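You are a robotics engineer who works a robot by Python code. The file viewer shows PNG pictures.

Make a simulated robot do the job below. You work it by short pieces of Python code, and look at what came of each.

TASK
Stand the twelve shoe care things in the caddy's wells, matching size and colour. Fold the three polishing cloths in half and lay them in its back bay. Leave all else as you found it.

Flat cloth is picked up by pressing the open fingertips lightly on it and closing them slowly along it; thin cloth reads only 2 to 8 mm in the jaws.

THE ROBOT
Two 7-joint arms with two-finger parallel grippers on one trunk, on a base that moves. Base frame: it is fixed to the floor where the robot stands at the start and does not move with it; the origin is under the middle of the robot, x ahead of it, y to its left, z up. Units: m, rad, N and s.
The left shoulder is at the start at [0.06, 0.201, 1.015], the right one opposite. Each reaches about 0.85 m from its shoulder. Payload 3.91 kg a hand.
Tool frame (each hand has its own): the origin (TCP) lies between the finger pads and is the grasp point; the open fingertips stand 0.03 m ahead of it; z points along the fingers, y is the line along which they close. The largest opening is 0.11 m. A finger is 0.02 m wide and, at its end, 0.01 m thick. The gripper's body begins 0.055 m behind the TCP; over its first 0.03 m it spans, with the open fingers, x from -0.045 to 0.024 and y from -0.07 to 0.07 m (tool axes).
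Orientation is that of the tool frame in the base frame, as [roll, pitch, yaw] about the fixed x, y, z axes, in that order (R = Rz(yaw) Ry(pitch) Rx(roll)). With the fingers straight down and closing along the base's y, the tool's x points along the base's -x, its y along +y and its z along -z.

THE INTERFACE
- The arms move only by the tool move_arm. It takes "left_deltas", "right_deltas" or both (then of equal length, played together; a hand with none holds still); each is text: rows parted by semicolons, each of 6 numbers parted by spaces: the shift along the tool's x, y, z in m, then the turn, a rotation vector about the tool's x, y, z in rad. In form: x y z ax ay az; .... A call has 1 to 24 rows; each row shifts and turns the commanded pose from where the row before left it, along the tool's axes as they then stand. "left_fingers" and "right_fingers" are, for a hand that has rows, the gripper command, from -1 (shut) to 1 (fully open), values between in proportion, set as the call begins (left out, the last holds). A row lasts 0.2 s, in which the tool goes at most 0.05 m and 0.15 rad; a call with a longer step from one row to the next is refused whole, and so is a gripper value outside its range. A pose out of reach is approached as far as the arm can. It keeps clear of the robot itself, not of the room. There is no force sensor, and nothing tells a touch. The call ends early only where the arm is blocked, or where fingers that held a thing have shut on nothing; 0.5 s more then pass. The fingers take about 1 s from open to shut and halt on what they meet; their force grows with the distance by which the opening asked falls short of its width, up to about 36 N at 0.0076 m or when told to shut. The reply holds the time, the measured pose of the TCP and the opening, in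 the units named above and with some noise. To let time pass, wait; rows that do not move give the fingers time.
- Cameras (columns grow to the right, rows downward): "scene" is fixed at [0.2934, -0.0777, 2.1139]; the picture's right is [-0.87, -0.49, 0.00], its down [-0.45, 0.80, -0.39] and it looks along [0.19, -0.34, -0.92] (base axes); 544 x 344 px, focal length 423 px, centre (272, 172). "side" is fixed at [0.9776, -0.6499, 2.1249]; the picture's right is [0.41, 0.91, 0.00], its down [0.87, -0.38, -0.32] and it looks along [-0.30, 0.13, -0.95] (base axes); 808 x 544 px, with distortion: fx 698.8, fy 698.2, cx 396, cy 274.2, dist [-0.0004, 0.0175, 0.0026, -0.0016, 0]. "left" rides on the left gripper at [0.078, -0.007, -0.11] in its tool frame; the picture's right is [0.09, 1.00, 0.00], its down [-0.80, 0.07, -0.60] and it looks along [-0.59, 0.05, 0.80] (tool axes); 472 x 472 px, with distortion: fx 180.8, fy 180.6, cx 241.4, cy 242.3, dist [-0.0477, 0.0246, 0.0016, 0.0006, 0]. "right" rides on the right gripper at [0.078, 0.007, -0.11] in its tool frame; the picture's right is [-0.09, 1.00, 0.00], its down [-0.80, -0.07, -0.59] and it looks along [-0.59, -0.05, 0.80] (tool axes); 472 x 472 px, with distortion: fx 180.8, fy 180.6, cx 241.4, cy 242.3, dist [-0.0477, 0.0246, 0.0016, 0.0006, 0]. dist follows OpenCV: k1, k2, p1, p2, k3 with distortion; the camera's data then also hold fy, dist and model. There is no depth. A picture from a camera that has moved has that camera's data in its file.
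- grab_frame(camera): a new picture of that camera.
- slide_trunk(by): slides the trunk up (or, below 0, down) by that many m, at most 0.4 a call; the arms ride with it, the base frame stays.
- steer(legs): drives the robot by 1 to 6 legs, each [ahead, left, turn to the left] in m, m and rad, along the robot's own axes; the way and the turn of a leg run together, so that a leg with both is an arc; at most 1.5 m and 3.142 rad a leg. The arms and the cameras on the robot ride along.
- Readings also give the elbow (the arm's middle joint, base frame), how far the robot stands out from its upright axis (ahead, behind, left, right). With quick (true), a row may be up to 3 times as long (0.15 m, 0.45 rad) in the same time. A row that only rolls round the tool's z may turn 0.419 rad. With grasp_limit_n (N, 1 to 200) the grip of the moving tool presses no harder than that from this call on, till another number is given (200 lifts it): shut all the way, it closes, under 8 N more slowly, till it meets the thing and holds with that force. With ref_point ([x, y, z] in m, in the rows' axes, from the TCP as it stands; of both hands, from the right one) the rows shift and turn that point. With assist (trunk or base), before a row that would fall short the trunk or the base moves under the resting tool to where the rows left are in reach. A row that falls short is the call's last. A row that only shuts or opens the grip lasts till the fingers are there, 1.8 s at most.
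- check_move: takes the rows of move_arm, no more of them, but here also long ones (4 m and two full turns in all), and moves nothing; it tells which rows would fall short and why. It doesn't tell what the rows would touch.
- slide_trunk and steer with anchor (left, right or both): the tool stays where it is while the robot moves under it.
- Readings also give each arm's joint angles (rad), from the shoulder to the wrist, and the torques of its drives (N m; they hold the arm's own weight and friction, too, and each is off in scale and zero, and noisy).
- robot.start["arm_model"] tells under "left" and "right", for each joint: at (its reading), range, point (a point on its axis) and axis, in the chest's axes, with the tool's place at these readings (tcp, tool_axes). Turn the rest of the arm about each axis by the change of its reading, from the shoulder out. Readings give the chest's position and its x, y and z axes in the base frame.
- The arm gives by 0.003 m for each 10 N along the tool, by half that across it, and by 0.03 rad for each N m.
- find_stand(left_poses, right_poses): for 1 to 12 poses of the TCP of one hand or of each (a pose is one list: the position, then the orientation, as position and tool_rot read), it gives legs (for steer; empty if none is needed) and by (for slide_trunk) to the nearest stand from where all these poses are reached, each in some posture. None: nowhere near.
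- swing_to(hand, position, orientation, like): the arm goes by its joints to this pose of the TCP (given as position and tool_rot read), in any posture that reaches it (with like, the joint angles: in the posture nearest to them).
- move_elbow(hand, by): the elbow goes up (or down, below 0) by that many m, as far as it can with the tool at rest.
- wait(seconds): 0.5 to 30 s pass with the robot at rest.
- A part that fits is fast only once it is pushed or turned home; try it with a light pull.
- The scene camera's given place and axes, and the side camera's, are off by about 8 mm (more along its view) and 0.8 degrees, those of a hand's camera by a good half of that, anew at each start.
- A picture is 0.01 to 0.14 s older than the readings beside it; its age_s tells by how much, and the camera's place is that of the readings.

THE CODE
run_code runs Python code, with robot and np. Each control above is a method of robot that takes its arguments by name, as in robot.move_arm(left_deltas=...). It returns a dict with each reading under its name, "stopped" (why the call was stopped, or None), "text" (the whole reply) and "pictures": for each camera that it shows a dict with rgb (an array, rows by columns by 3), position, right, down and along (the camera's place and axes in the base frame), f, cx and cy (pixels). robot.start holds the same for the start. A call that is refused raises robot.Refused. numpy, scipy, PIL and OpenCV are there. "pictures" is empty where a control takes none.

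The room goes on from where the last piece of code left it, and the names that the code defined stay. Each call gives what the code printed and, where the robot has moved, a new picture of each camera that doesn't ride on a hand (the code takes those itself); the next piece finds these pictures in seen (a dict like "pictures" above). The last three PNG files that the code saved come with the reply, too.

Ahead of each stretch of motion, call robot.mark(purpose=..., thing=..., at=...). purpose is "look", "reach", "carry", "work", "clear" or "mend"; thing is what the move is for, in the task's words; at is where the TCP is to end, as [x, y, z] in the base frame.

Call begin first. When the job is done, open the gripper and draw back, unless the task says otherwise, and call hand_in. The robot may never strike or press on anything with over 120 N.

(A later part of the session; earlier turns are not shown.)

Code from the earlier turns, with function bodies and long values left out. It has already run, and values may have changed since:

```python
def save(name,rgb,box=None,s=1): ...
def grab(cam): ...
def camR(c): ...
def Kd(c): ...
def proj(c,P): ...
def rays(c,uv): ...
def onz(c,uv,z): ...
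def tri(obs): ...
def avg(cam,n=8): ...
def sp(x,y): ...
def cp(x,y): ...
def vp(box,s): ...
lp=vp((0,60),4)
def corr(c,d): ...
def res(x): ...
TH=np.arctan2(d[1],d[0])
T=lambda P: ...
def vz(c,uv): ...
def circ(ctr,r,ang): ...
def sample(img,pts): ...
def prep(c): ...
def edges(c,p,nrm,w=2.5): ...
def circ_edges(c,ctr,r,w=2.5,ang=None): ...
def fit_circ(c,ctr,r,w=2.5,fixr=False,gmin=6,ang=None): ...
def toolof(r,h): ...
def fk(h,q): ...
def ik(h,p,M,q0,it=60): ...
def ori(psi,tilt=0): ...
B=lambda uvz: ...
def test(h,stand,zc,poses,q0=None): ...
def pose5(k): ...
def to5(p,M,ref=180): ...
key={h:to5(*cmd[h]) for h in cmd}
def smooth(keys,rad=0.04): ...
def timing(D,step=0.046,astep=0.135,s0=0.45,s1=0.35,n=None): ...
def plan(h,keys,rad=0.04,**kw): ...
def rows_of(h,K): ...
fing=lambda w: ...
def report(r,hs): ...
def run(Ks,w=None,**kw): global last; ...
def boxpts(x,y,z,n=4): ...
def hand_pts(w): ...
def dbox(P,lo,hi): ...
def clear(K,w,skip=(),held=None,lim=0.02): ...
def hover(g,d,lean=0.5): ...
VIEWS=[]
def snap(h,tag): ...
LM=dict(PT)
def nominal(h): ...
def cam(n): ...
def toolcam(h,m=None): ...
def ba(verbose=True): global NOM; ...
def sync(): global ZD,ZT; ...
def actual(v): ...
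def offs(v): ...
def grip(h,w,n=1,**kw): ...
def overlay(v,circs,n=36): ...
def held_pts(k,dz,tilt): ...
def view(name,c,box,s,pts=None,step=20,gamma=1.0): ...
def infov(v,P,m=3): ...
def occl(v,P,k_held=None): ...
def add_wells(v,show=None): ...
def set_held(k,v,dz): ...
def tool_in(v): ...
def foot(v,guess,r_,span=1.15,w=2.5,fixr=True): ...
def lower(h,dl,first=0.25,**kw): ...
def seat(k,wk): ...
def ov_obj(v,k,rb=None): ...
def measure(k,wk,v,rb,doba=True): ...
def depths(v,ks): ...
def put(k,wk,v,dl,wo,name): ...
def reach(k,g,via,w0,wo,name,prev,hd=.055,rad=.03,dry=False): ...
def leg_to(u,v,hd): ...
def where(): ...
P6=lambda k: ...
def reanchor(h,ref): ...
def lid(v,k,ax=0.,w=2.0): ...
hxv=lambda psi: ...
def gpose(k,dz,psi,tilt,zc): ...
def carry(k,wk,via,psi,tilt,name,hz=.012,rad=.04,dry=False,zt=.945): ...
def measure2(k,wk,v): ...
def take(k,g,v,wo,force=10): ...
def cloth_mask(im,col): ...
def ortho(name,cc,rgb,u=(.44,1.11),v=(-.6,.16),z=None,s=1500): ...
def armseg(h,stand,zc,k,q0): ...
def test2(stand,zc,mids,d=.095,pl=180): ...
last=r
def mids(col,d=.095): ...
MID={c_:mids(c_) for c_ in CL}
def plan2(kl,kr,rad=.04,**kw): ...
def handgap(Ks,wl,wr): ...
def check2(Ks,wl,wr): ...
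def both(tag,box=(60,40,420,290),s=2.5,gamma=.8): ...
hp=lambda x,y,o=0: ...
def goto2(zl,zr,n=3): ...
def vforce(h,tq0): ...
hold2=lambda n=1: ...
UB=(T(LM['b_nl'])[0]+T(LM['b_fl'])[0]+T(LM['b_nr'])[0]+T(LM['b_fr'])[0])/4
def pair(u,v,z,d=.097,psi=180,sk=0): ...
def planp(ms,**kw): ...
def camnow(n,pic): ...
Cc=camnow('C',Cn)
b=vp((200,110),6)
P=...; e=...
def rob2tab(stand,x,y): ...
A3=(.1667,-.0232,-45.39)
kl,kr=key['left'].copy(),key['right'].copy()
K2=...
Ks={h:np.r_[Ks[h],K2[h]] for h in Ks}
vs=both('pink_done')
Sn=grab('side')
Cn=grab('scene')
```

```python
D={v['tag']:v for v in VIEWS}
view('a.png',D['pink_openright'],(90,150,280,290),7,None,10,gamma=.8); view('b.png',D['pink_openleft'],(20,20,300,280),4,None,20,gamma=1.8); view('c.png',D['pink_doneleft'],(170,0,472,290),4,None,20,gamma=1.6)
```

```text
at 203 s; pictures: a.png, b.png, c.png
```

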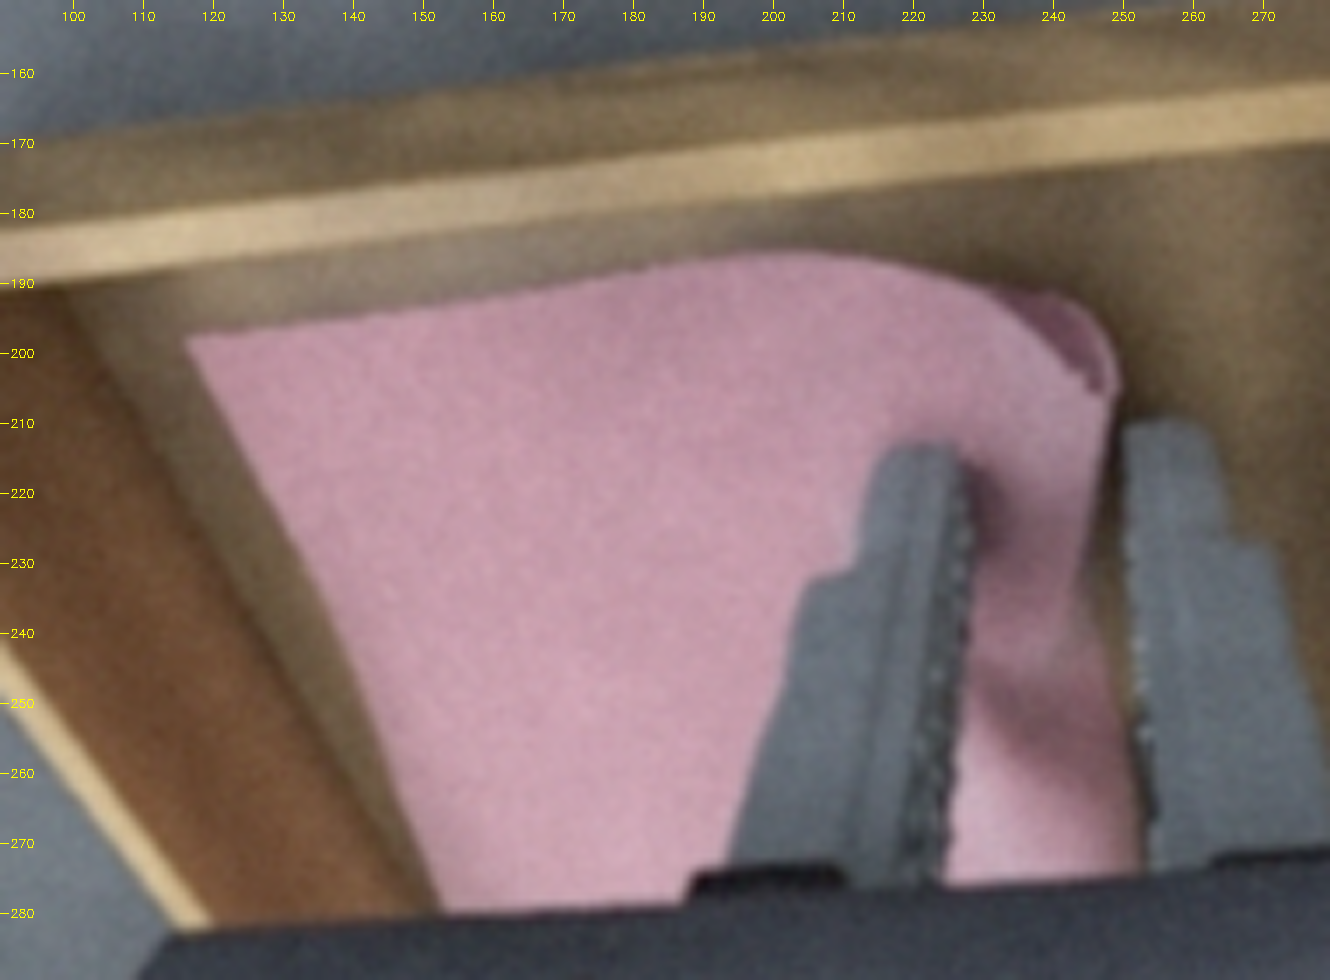

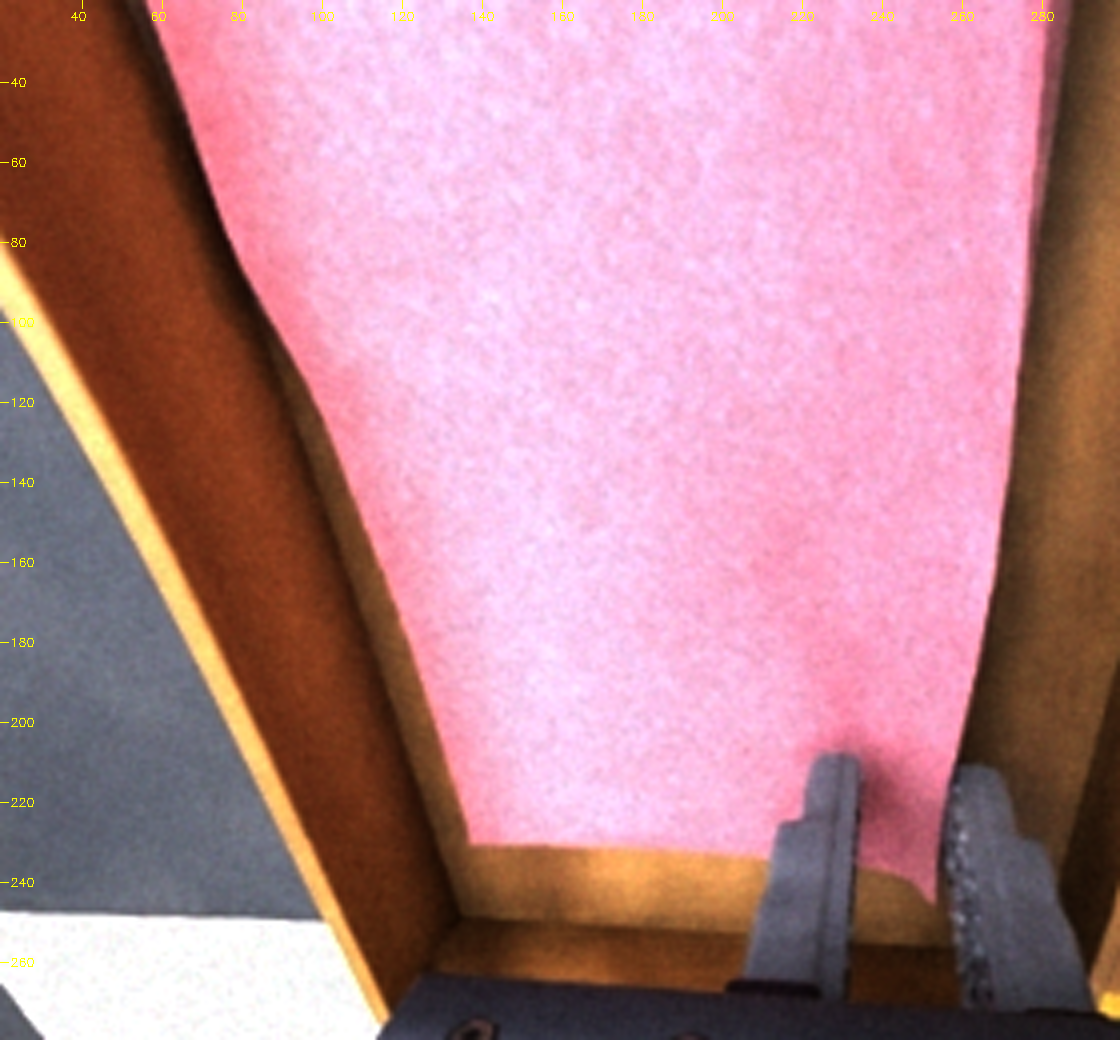

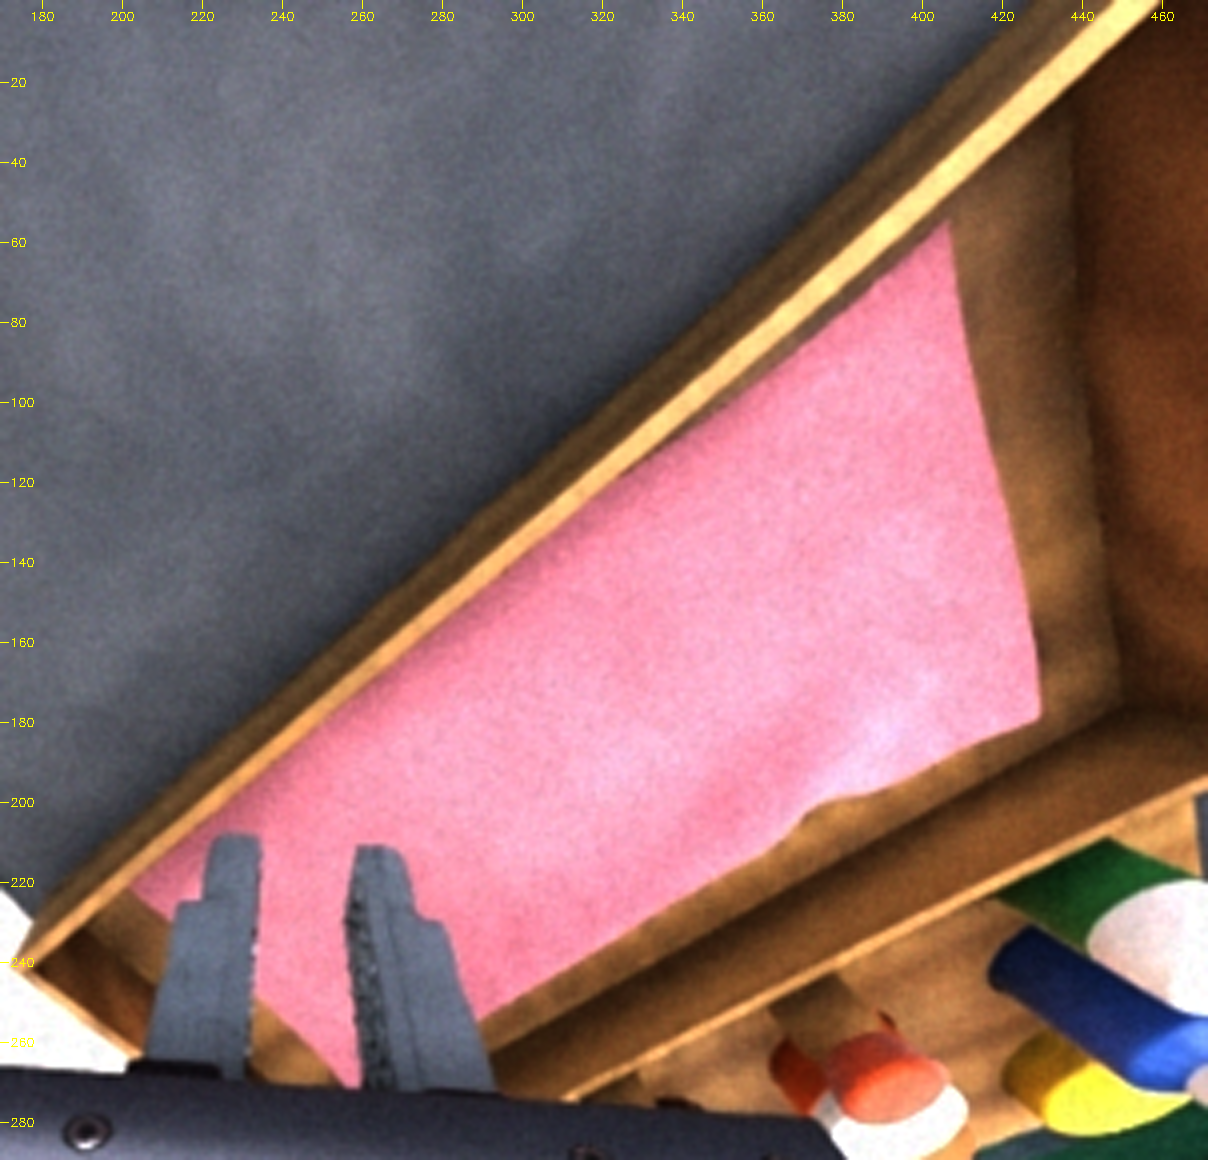

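```python
def legs_via(stands):
    c_=T(last['chest position']); x,y,_=last['robot x, y, heading']; cur=np.array([*T([x,y,0])[:2],np.degrees(np.arctan2(last['chest axes'][0][1],last['chest axes'][0][0])-TH)]); out=[]; tr=[]
    for s_ in stands:
        s_=np.array(s_,float); a=np.radians(cur[2]); th=np.radians(s_[2]-cur[2]); Ra=np.array([[np.cos(a),-np.sin(a)],[np.sin(a),np.cos(a)]])
        Vf=lambda t: np.array([[np.sin(t),-(1-np.cos(t))],[1-np.cos(t),np.sin(t)]])/t
        l=np.linalg.solve(Vf(th),Ra.T@(s_[:2]-cur[:2])); out.append([*l.round(4).tolist(),round(float(th),4)])
        tr+=[np.r_[cur[:2]+Ra@Vf(th*f)@l*f,cur[2]+np.degrees(th*f)] for f in np.linspace(.05,1,20)]; cur=s_
    return out,np.array(tr)
legs,tr=legs_via([(.17,.32,-66),(.48,.435,-84),(.80,.345,-90)]); print(legs)
a=np.linspace(0,2*np.pi,200); outline=np.c_[.11*np.sign(np.cos(a))+.13*np.cos(a),.11*np.sign(np.sin(a))+.13*np.sin(a)]; outline=np.concatenate([np.linspace(outline[i],outline[i+1],2 if np.linalg.norm(outline[i]-outline[i+1])<.02 else 20) for i in range(199)])
for nm,lo,hi in(('near leg',(.465,.07),(.51,.125)),('far leg',(1.04,.07),(1.088,.125)),('shelf',(.48,-.55),(1.07,.06))):
    print(nm,min(dbox(np.array([rob2tab(s_,*p) for p in outline]),lo,hi) for s_ in tr).round(3))
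print('hands',[ (np.round(rob2tab(s_,.52,.235),2),np.round(rob2tab(s_,.52,.04),2)) for s_ in tr[9::10]])
# front legs as the hand camera saw them
cc=cam(D['hov_W_y']); print('leg feet',T(onz(cc,np.array([[697,160],[1003,412]])/3,0)))
```

```text
[[-0.2831, 0.1965, -0.3599], [-0.031, 0.3306, -0.3142], [0.1067, 0.315, -0.1047]]
near leg 0.025
far leg 0.04
shelf 0.03
hands [(array([ 0.64, -0.15]), array([ 0.48, -0.26])), (array([ 0.6 , -0.06]), array([ 0.42, -0.14])), (array([ 0.68, -0.05]), array([ 0.49, -0.1 ])), (array([ 0.77, -0.06]), array([ 0.57, -0.08])), (array([ 0.9 , -0.11]), array([ 0.71, -0.12])), (array([ 1.04, -0.18]), array([ 0.84, -0.18]))]
leg feet [[0.4823 0.1131 0.    ]
 [1.057  0.1138 0.    ]]
at 203 s; pictures: none, as the robot has not moved
```

```python
robot.mark(purpose='reach',thing='white polishing cloth: go round to the front of the table',at=B([.84,-.18,.982]).tolist())
r=robot.slide_trunk(by=.07); last=r; print(r['stopped'],r['left_position'],r['right_position'])
legs,tr=legs_via([(.155,.335,-66),(.48,.455,-84),(.80,.347,-90)]); print(legs)
for nm,lo,hi in(('near leg',(.465,.07),(.51,.125)),('far leg',(1.04,.07),(1.088,.125))):
    print(nm,min(dbox(np.array([rob2tab(s_,*p) for p in outline]),lo,hi) for s_ in tr).round(3))
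r=robot.steer(legs=legs); last=r; print(r['text']); where()
reanchor('right',180); reanchor('left',180)
```

```text
None [0.5773, -0.4559, 0.9819] [0.4003, -0.5365, 0.9819]
[[-0.304, 0.1925, -0.36], [-0.0319, 0.3464, -0.3142], [0.1247, 0.3141, -0.1047]]
near leg 0.029
far leg 0.042
clock: 210.5
left_position: [0.9062, -0.5223, 0.9822]
left_tool_rot: [-3.138, 0.002, 2.787]
left_gripper_width: 0.0192
left_joint angles: [-0.374, 0.677, -0.545, 1.522, -0.024, 0.99, 1.518]
left_joint torques: [-3.83, -8.64, 0.3, -5.52, 0.05, 0.03, -0.05]
left_elbow: [0.984, -0.269, 1.359]
right_position: [0.724, -0.4553, 0.9824]
right_tool_rot: [3.14, 0.004, 2.782]
right_gripper_width: 0.0192
right_joint angles: [-0.557, 0.951, -0.073, 1.241, -0.267, 1.138, -0.922]
right_joint torques: [-6.23, -17.02, 1.26, -5.22, -0.04, 0.04, 0.08]
right_elbow: [0.642, -0.181, 1.319]
trunk travel left (down, up): [-0.529, 0.061]
robot x, y, heading: [0.8682, 0.0514, -1.928]
stands out: [0.58, 0.29, 0.29, 0.3]
chest position: [0.8676, 0.0458, 1.0847]
chest axes: [[-0.3474, -0.9377, -0.0025], [0.9377, -0.3474, -0.0008], [-0.0001, -0.0026, 1.0]]
base [0.7977 0.3466 0.    ] -90.36537498933106 chest [0.799  0.3412 1.0847] -90.22782090788417 [0.58, 0.29, 0.29, 0.3]
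right [  0.8363  -0.1785   0.9823 179.5252   0.1442]
left [  1.0305  -0.179    0.9822 179.7637   0.0729]
at 211 s; pictures: scene, side
```

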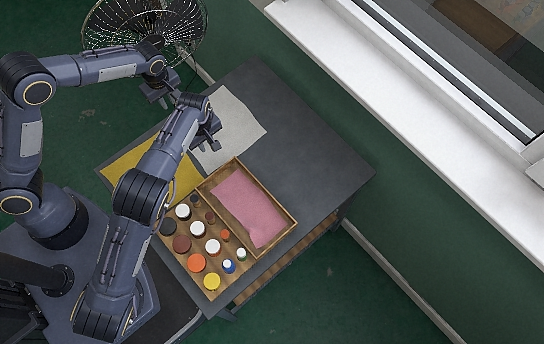

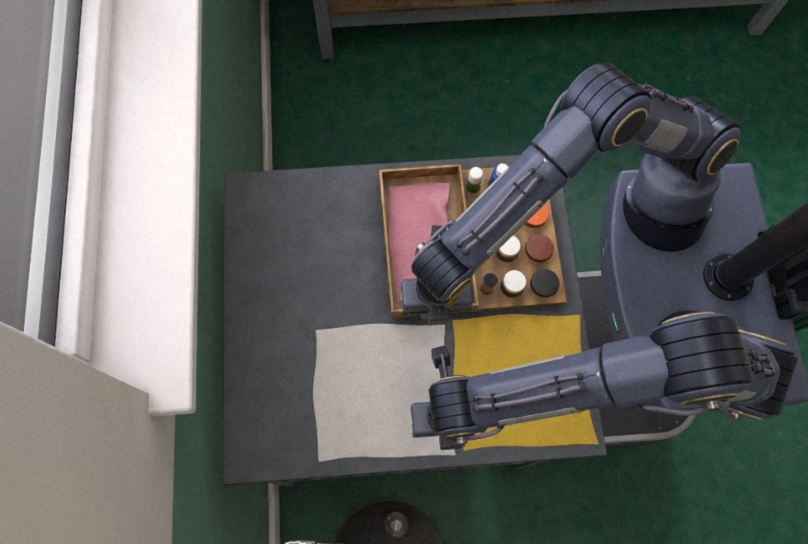

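```python
mr,ml=[m+[0,-.002] for m in MID['white']]; ml=ml+[-.001,0]
Ks=plan2([[*(ml+[0,.004]),.90,179,0],[*ml,.852,179,0]],[[*(mr+[0,.004]),.895,179,0],[*mr,.841,179,0]])
assert check2(Ks,.054,.054)
robot.mark(purpose='reach',thing='white polishing cloth, both ends of its middle line',at=B([*mr,.83]).tolist())
r=run(Ks,{'left':.048,'right':.054})
vs=both('white_hov',gamma=1.2); tq0={h:np.array(last[h+'_joint torques']) for h in('left','right')}
for v,ks in zip(vs,(('w3','w2'),('w4','w1'))): print([(k,np.round((proj(cam(v),LM[k])[0]-[60,40]+.5)*2.5-.5+[900*(v['hand']=='right'),0])) for k in ks])
```

```text
6 rows; hand gap 0.046 {} {}
every row is in reach
left t=212.3 at [  1.0307  -0.2798   0.8517 179.2113  -0.    ] err mm [-0.6 -0.2 -0.3] rad [-0.     0.     0.004] w 0.0482 q [-0.14  1.13 -0.45  1.06  0.07  0.97  1.46] elb [ 1.01 -0.02  1.24] 
right t=212.3 at [  0.8422  -0.2767   0.8408 179.0967  -0.    ] err mm [-0.1 -0.4 -0.2] rad [-0.     0.     0.002] w 0.0543 q [-0.4   1.44 -0.07  0.7  -0.28  1.16 -1.04] elb [ 0.7  -0.02  1.17] 
[array([-0.6, -0.1, -0.2]), array([-0.2, -0.3, -0.3])]
[('w3', array([176., 474.])), ('w2', array([739., 521.]))]
[('w4', array([1011.,  405.])), ('w1', array([1734.,  352.]))]
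at 212 s; pictures: scene, side, h.png
```

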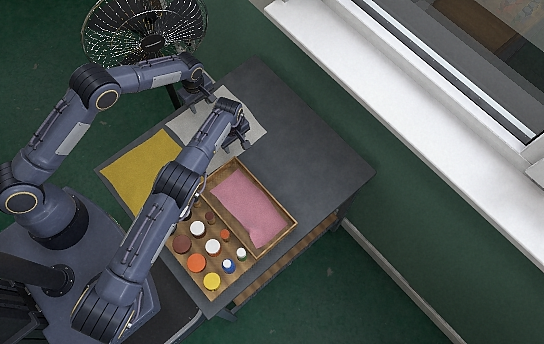

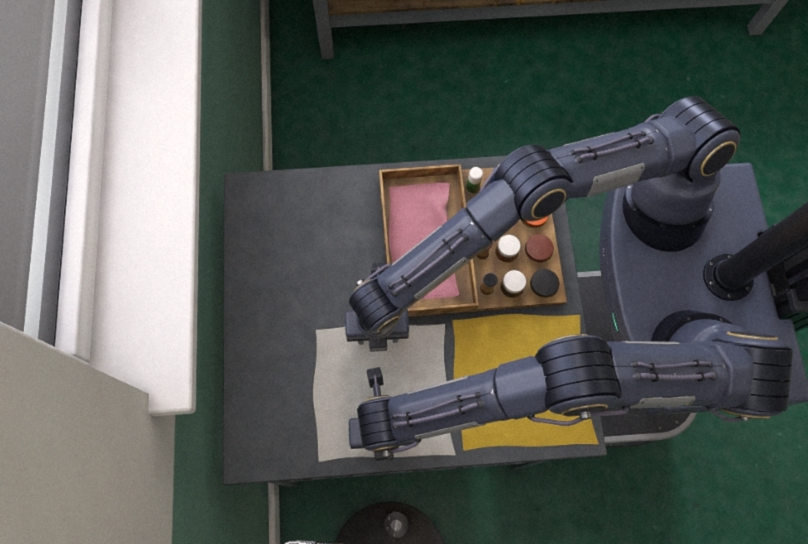

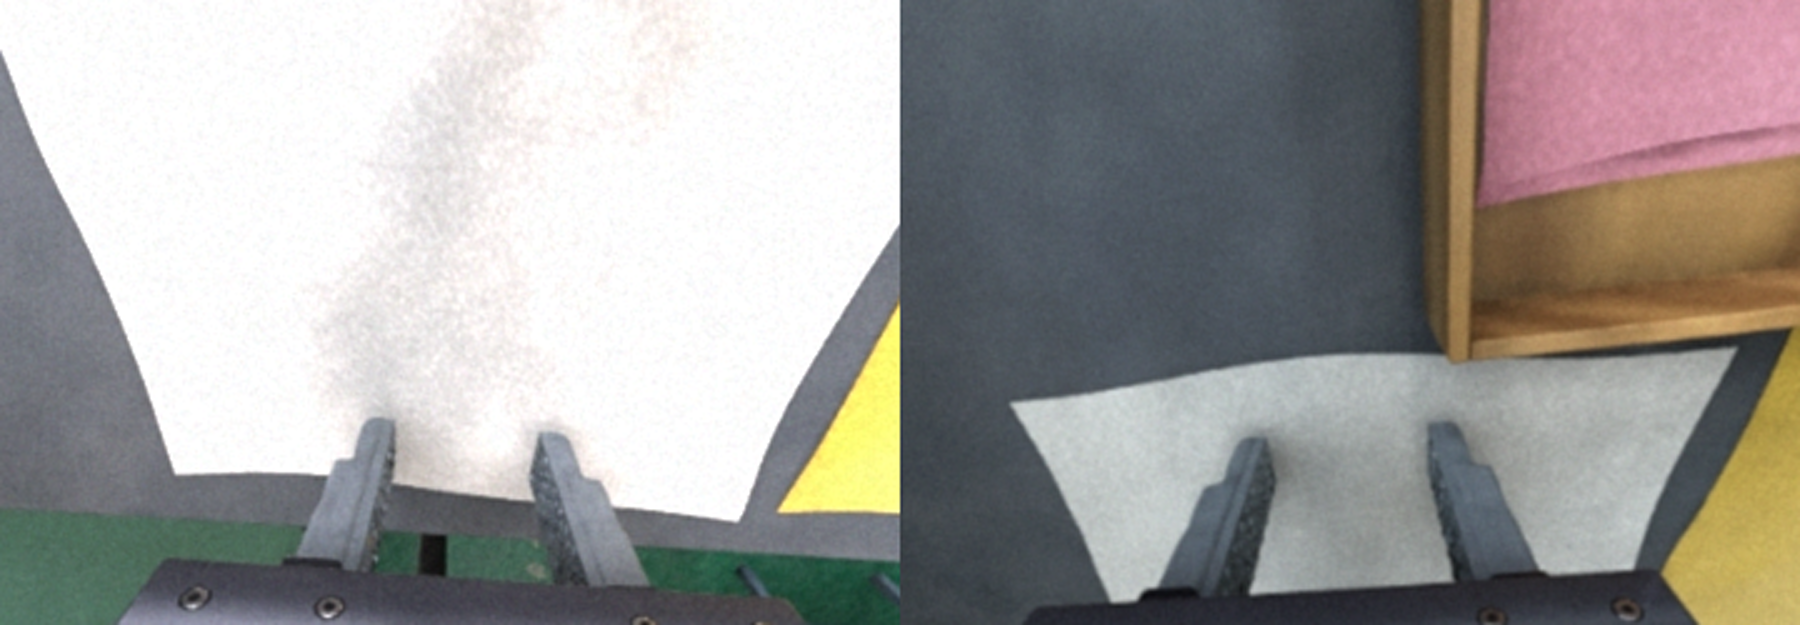

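```python
def press(h,k1):
    k1=np.array(k1,float); K=key[h]+(k1-key[h])*np.array([[.9,.9,.5,1,1],[1,1,.85,1,1],[1,1,1,1,1]]); return run({h:K})
robot.mark(purpose='work',thing='white polishing cloth: pinch its middle line',at=B([*mr,.831]).tolist())
press('right',[*mr,.8292,179,0]); print(round(vforce('right',tq0),1))
r=grip('right',0,grasp_limit_n=7)
vs=both('white_pinch',gamma=1.2)
```

```text
right t=213.2 at [  0.8426  -0.2766   0.8311 179.0967  -0.    ] err mm [ 0.3 -0.3  1.9] rad [ 0.002 -0.     0.002] w 0.0543 q [-0.39  1.46 -0.07  0.69 -0.28  1.15 -1.04] elb [ 0.7  -0.03  1.17] 
2.9
right t=217.6 at [  0.8427  -0.2772   0.8311 178.8105  -0.1719] err mm [ 0.4 -0.9  1.9] rad [-0.002  0.003 -0.003] w 0.0023 q [-0.4   1.46 -0.07  0.69 -0.28  1.15 -1.04] elb [ 0.7  -0.03  1.17] 
[array([-0. ,  0.3, -0.3]), array([ 0.3, -0.8,  1.9])]
at 218 s; pictures: scene, side, h.png
```

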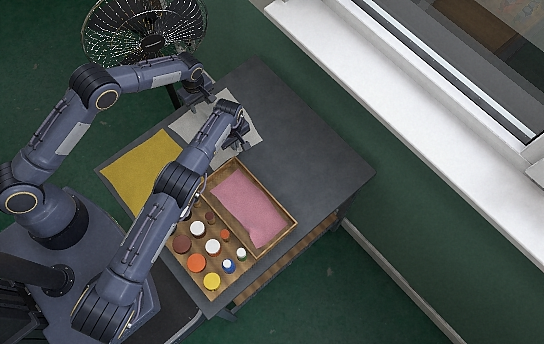

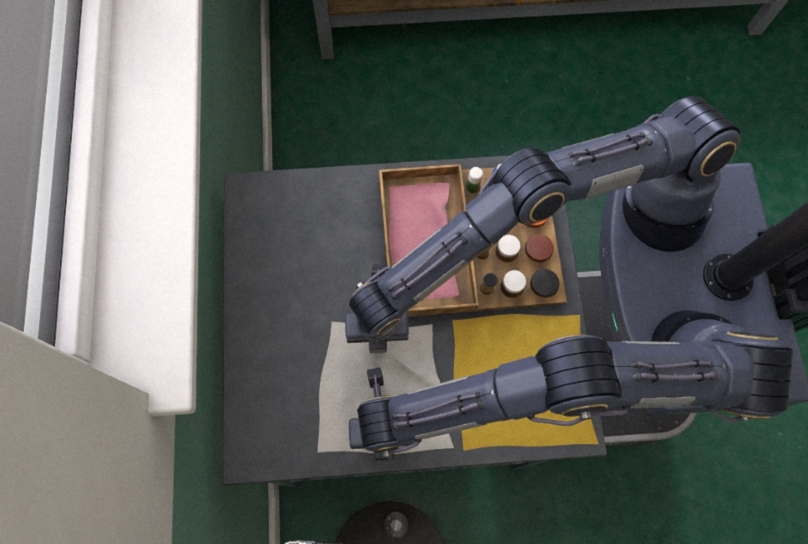

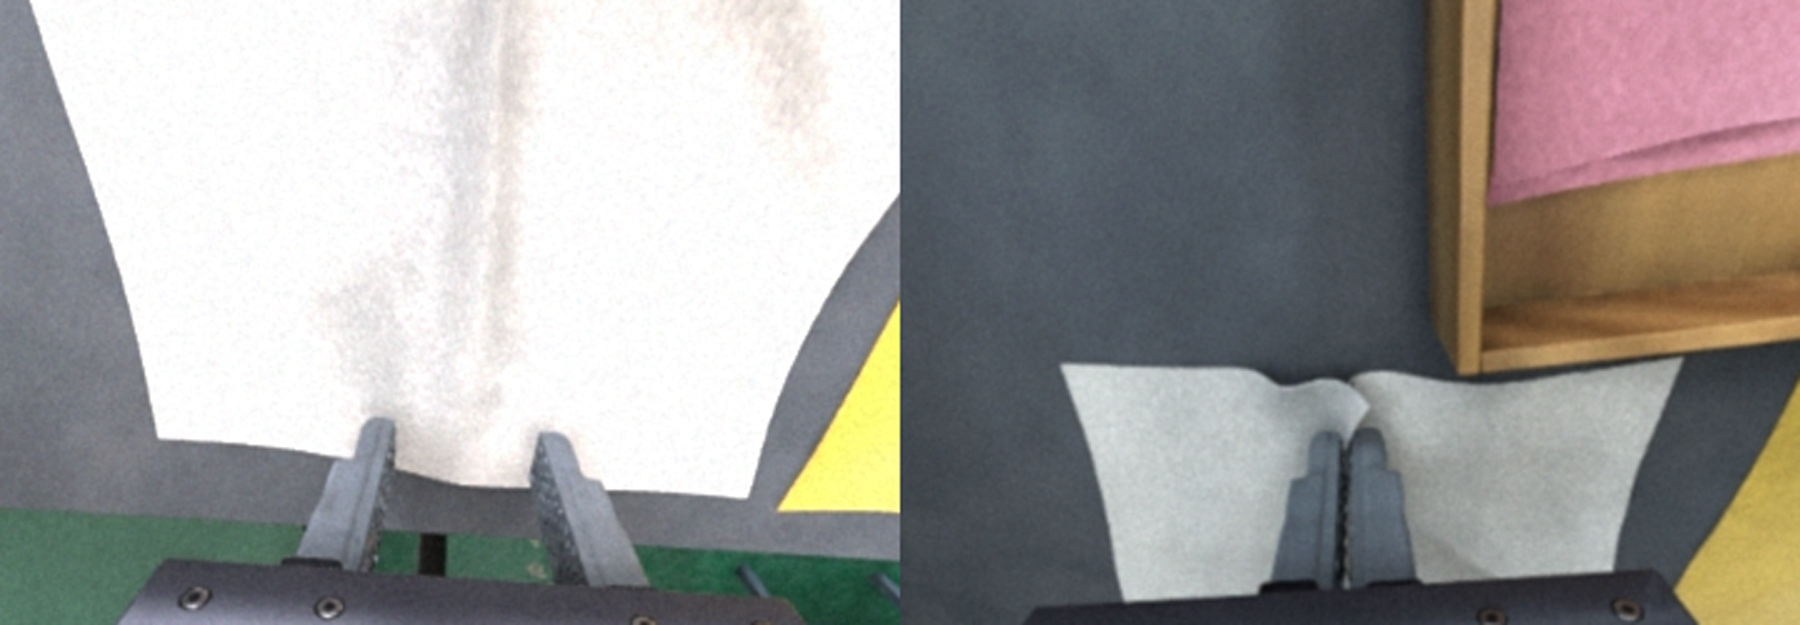

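```python
cn=T(onz(cam(vs[0]),[hp(157,438),hp(748,499),hp(470,486)],.8016)); print(cn,cn[:2].mean(0))
cr=T(onz(cam(vs[1]),[hp(1060,363,900),hp(1684,357,900)],.8016)); print(cr,cr.mean(0))
k1=np.array([1.028,cn[:2,1].mean()-.0025,.8291,179,0]); print(k1)
t=np.array([.25,.6,.88,1])[:,None]
Ks={'left':key['left']+(k1-key['left'])*np.c_[np.minimum(1,t*2),np.minimum(1,t*2),t,t,t],'right':key['right']+np.array([0,0,.014,0,0])*np.array([.5,.9,1,1])[:,None]}
r=run(Ks); print(round(vforce('left',tq0),1))
r=grip('left',0,grasp_limit_n=7)
vs=both('white_pinch2',gamma=1.2)
Sn=grab('side'); view('a.png',Sn,(300,290,480,470),5,None,20,gamma=.9)
```

```text
[[ 1.0461 -0.4025  0.8016]
 [ 1.0574 -0.1499  0.8016]
 [ 1.0602 -0.2737  0.8016]] [ 1.0517 -0.2762  0.8016]
[[ 0.7987 -0.3646  0.8016]
 [ 0.8186 -0.1679  0.8016]] [ 0.8087 -0.2663  0.8016]
[  1.028   -0.2787   0.8291 179.       0.    ]
left t=218.7 at [  1.0275  -0.2789   0.8316 179.2113   0.    ] err mm [-0.5 -0.2  2.5] rad [-0.004  0.     0.004] w 0.048 q [-0.13  1.17 -0.45  1.06  0.08  0.93  1.47] elb [ 1.   -0.03  1.22] 
right t=218.7 at [  0.843   -0.2765   0.8435 178.8099  -0.1719] err mm [ 0.7 -0.3  0.3] rad [ 0.002  0.003 -0.003] w 0.0022 q [-0.4   1.44 -0.07  0.69 -0.28  1.17 -1.04] elb [ 0.7  -0.02  1.17] 
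4.5
left t=222.4 at [  1.0275  -0.2788   0.8315 179.2109   0.1146] err mm [-0.5 -0.1  2.4] rad [-0.004 -0.002  0.004] w 0.0021 q [-0.14  1.17 -0.45  1.06  0.08  0.93  1.47] elb [ 1.   -0.03  1.22] 
[array([-0.5, -0. ,  2.4]), array([ 0.4, -0.3, -0.2])]
at 222 s; pictures: scene, side, h.png, a.png
```

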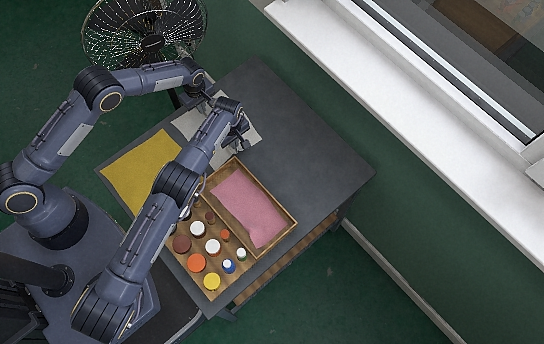

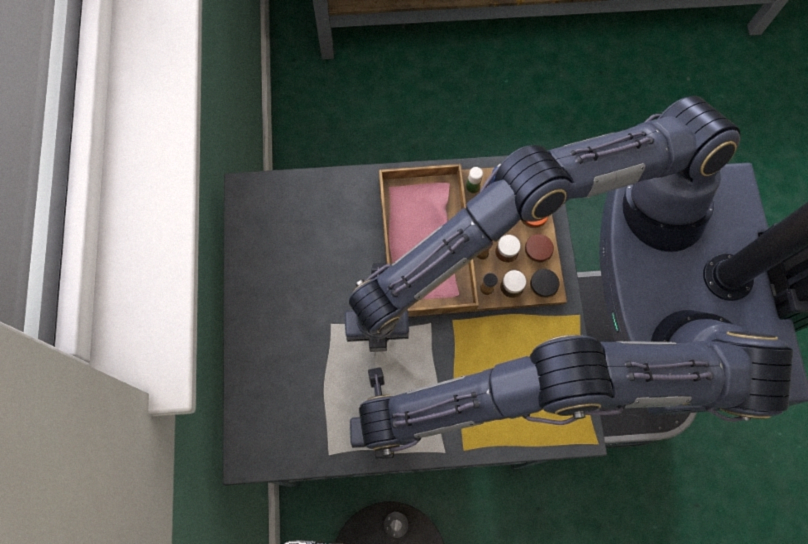

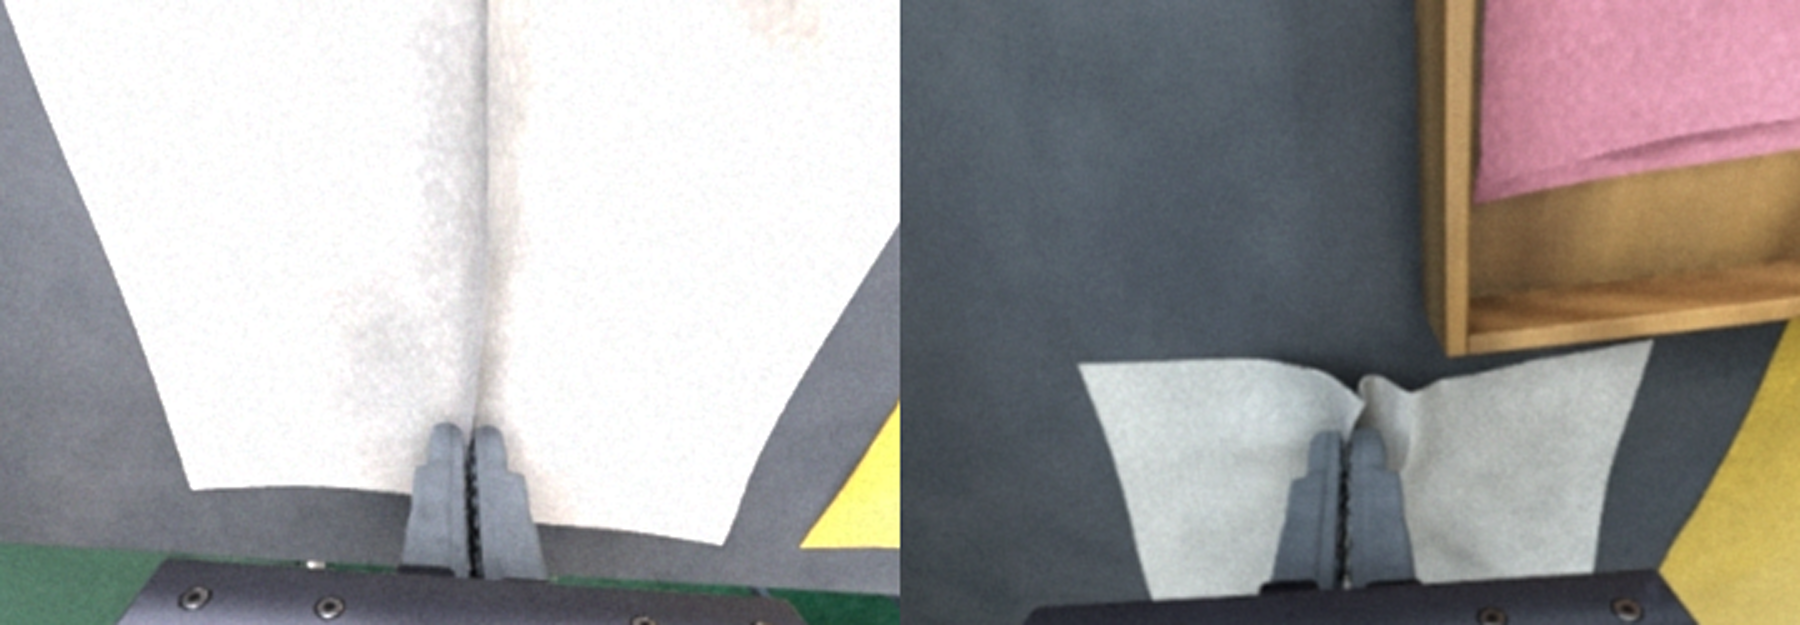

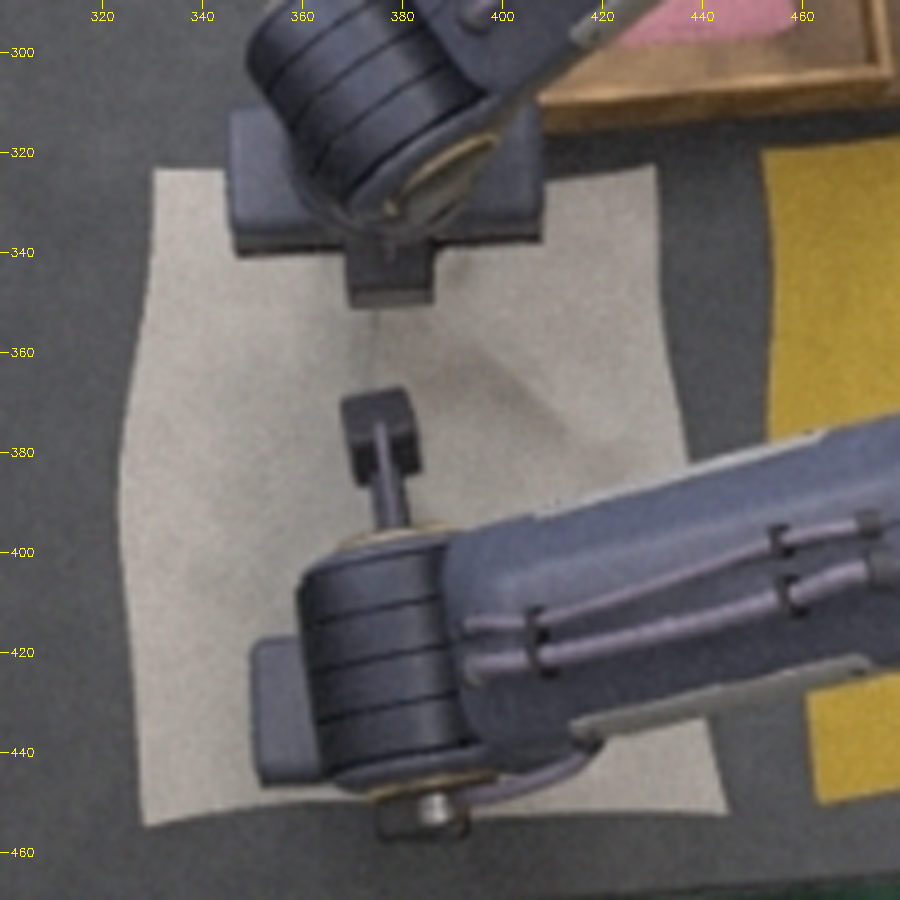

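```python
Ks=planp([(.936,-.279,.875,.0935,179),(.930,-.288,.958,.095),(.86,-.303,.958,.095),(.75,-.300,.958,.095),(UB+.002,-.286,.958,.095)],rad=.035,step=.03)
assert check2(Ks,.003,.003)
robot.mark(purpose='work',thing='white polishing cloth: fold in half by lifting its middle line',at=B(Ks['right'][-1][:3]).tolist())
r=run(Ks,grasp_limit_n=15)
vs=both('white_hang',gamma=1.0)
Sn=grab('side'); Cn=grab('scene'); view('a.png',Sn,(290,130,470,320),5,None,20,gamma=.7); view('b.png',Cn,(200,110,350,260),6,None,20,gamma=.7)
```

```text
15 rows; hand gap 0.043 {} {}
every row is in reach
left t=226.6 at [  0.7452  -0.2856   0.9584 180.0707  -0.    ] err mm [-0.3  0.4  0.4] rad [-0.    -0.     0.001] w 0.002 q [-0.55  1.34 -0.44  0.56  0.1   1.41  1.96] elb [0.86 0.   1.22] 
right t=226.6 at [  0.5549  -0.2856   0.9584 179.7844   0.1146] err mm [-0.6  0.4  0.4] rad [ 0.002 -0.002 -0.004] w 0.002 q [-0.02  0.95 -0.07  0.97 -0.31  1.23 -1.49] elb [0.53 0.01 1.27] 
[array([-0.3,  0.5,  0.3]), array([-0.7,  0.6,  0.3])]
at 227 s; pictures: scene, side, h.png, a.png, b.png
```

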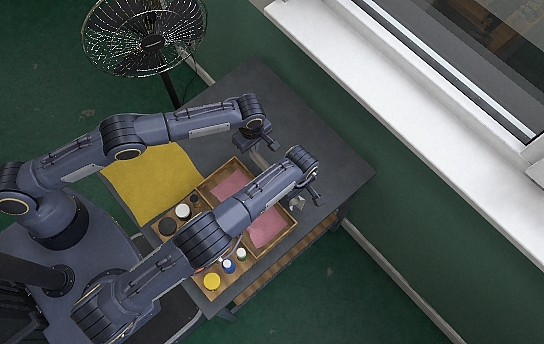

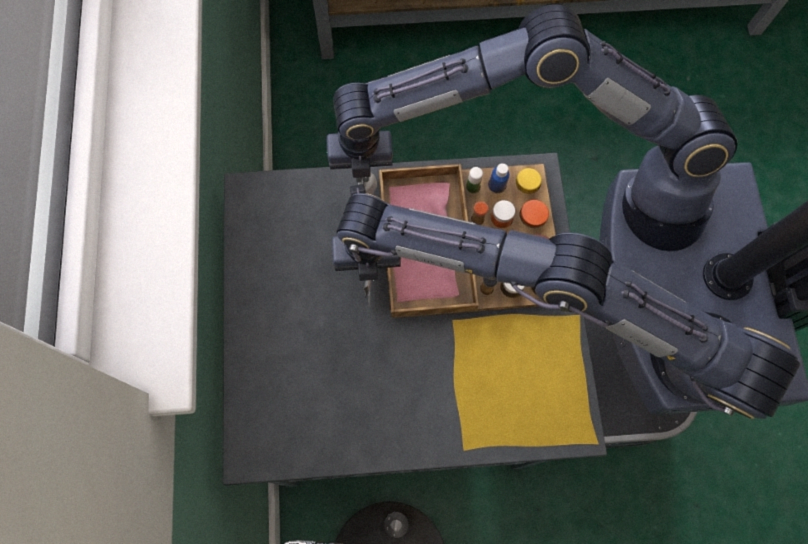

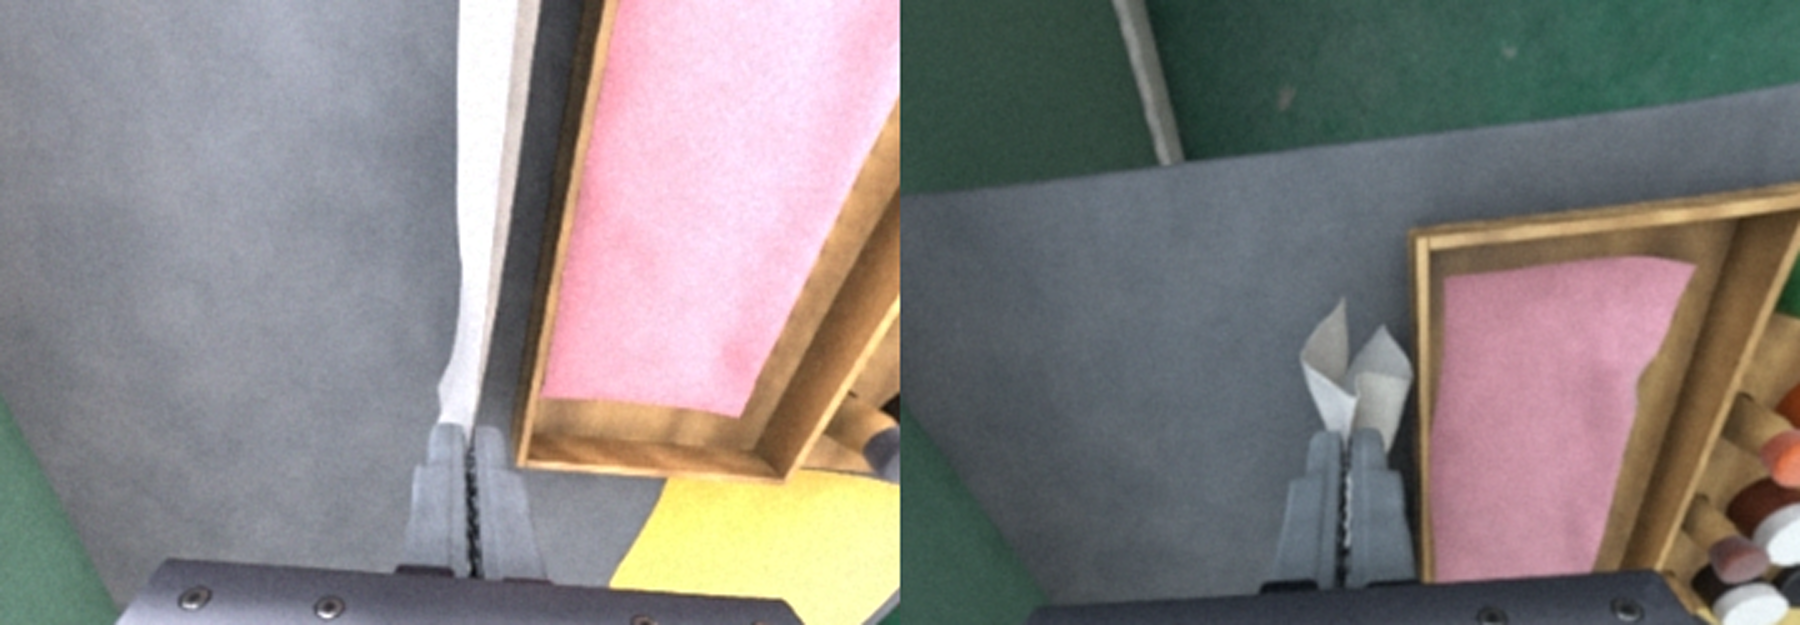

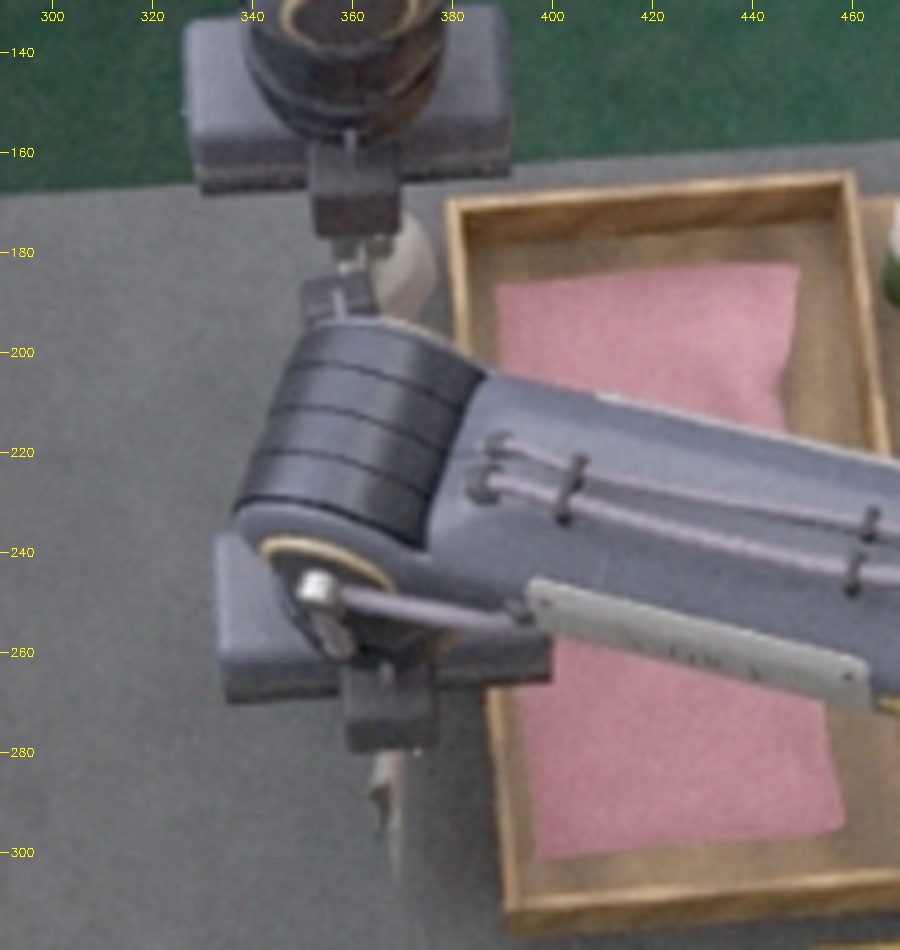

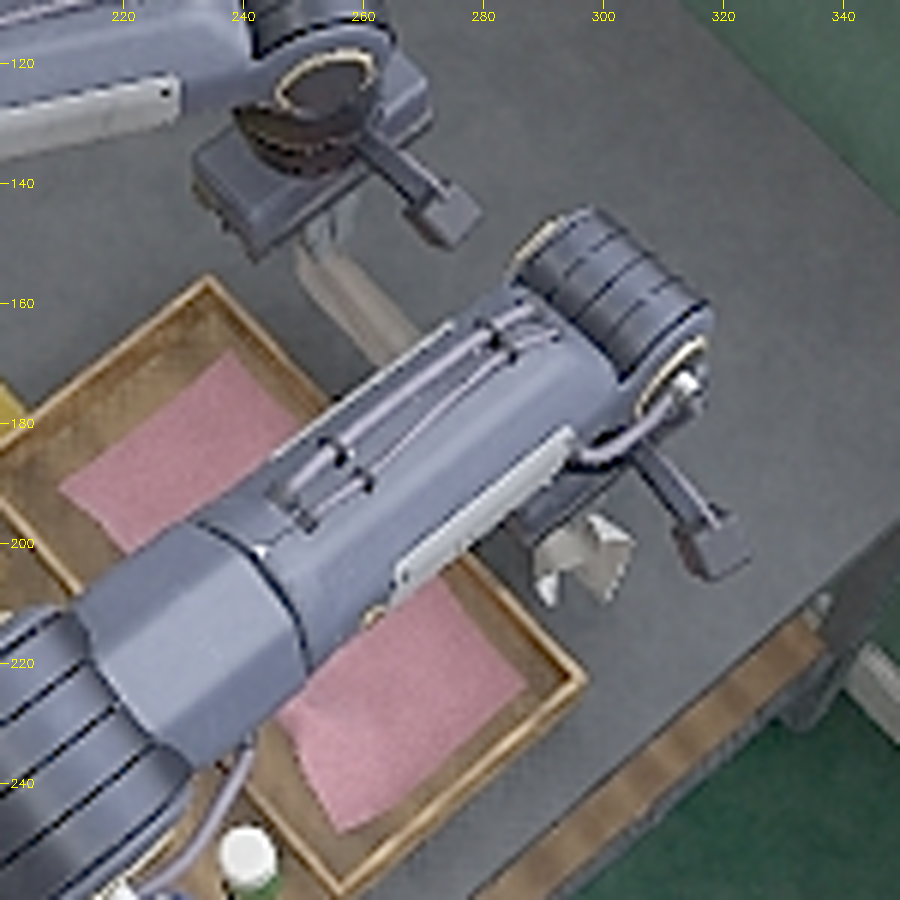

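```python
Ks=planp([(UB+.001,-.245,.95,.095),(UB+.001,-.195,.918,.095),(UB+.001,-.15,.876,.095),(UB+.001,-.128,.853,.095)],rad=.03,step=.02)
assert check2(Ks,.003,.003)
robot.mark(purpose='carry',thing='folded white polishing cloth into the back bay',at=B(Ks['right'][-1][:3]).tolist())
r=run(Ks)
vs=both('white_lay',gamma=1.2)
Sn=grab('side'); view('a.png',Sn,(340,140,520,330),5,None,20,gamma=.9)
```

```text
11 rows; hand gap 0.047 {} {}
every row is in reach
left t=229.8 at [  0.7447  -0.1276   0.8529 180.0134  -0.    ] err mm [ 0.2  0.4 -0.1] rad [0. 0. 0.] w 0.002 q [-0.78  1.15 -0.42  1.48  0.13  0.74  2.04] elb [0.84 0.06 1.29] 
right t=229.8 at [  0.5542  -0.1276   0.8528 179.7842  -0.    ] err mm [-0.3  0.4 -0.2] rad [ 0.002 -0.    -0.004] w 0.002 q [-0.02  0.77 -0.18  1.77 -0.4   0.62 -1.35] elb [0.52 0.05 1.31] 
[array([ 0.2,  0.5, -0.1]), array([-0.5,  0.6, -0.2])]
at 230 s; pictures: scene, side, h.png, a.png
```

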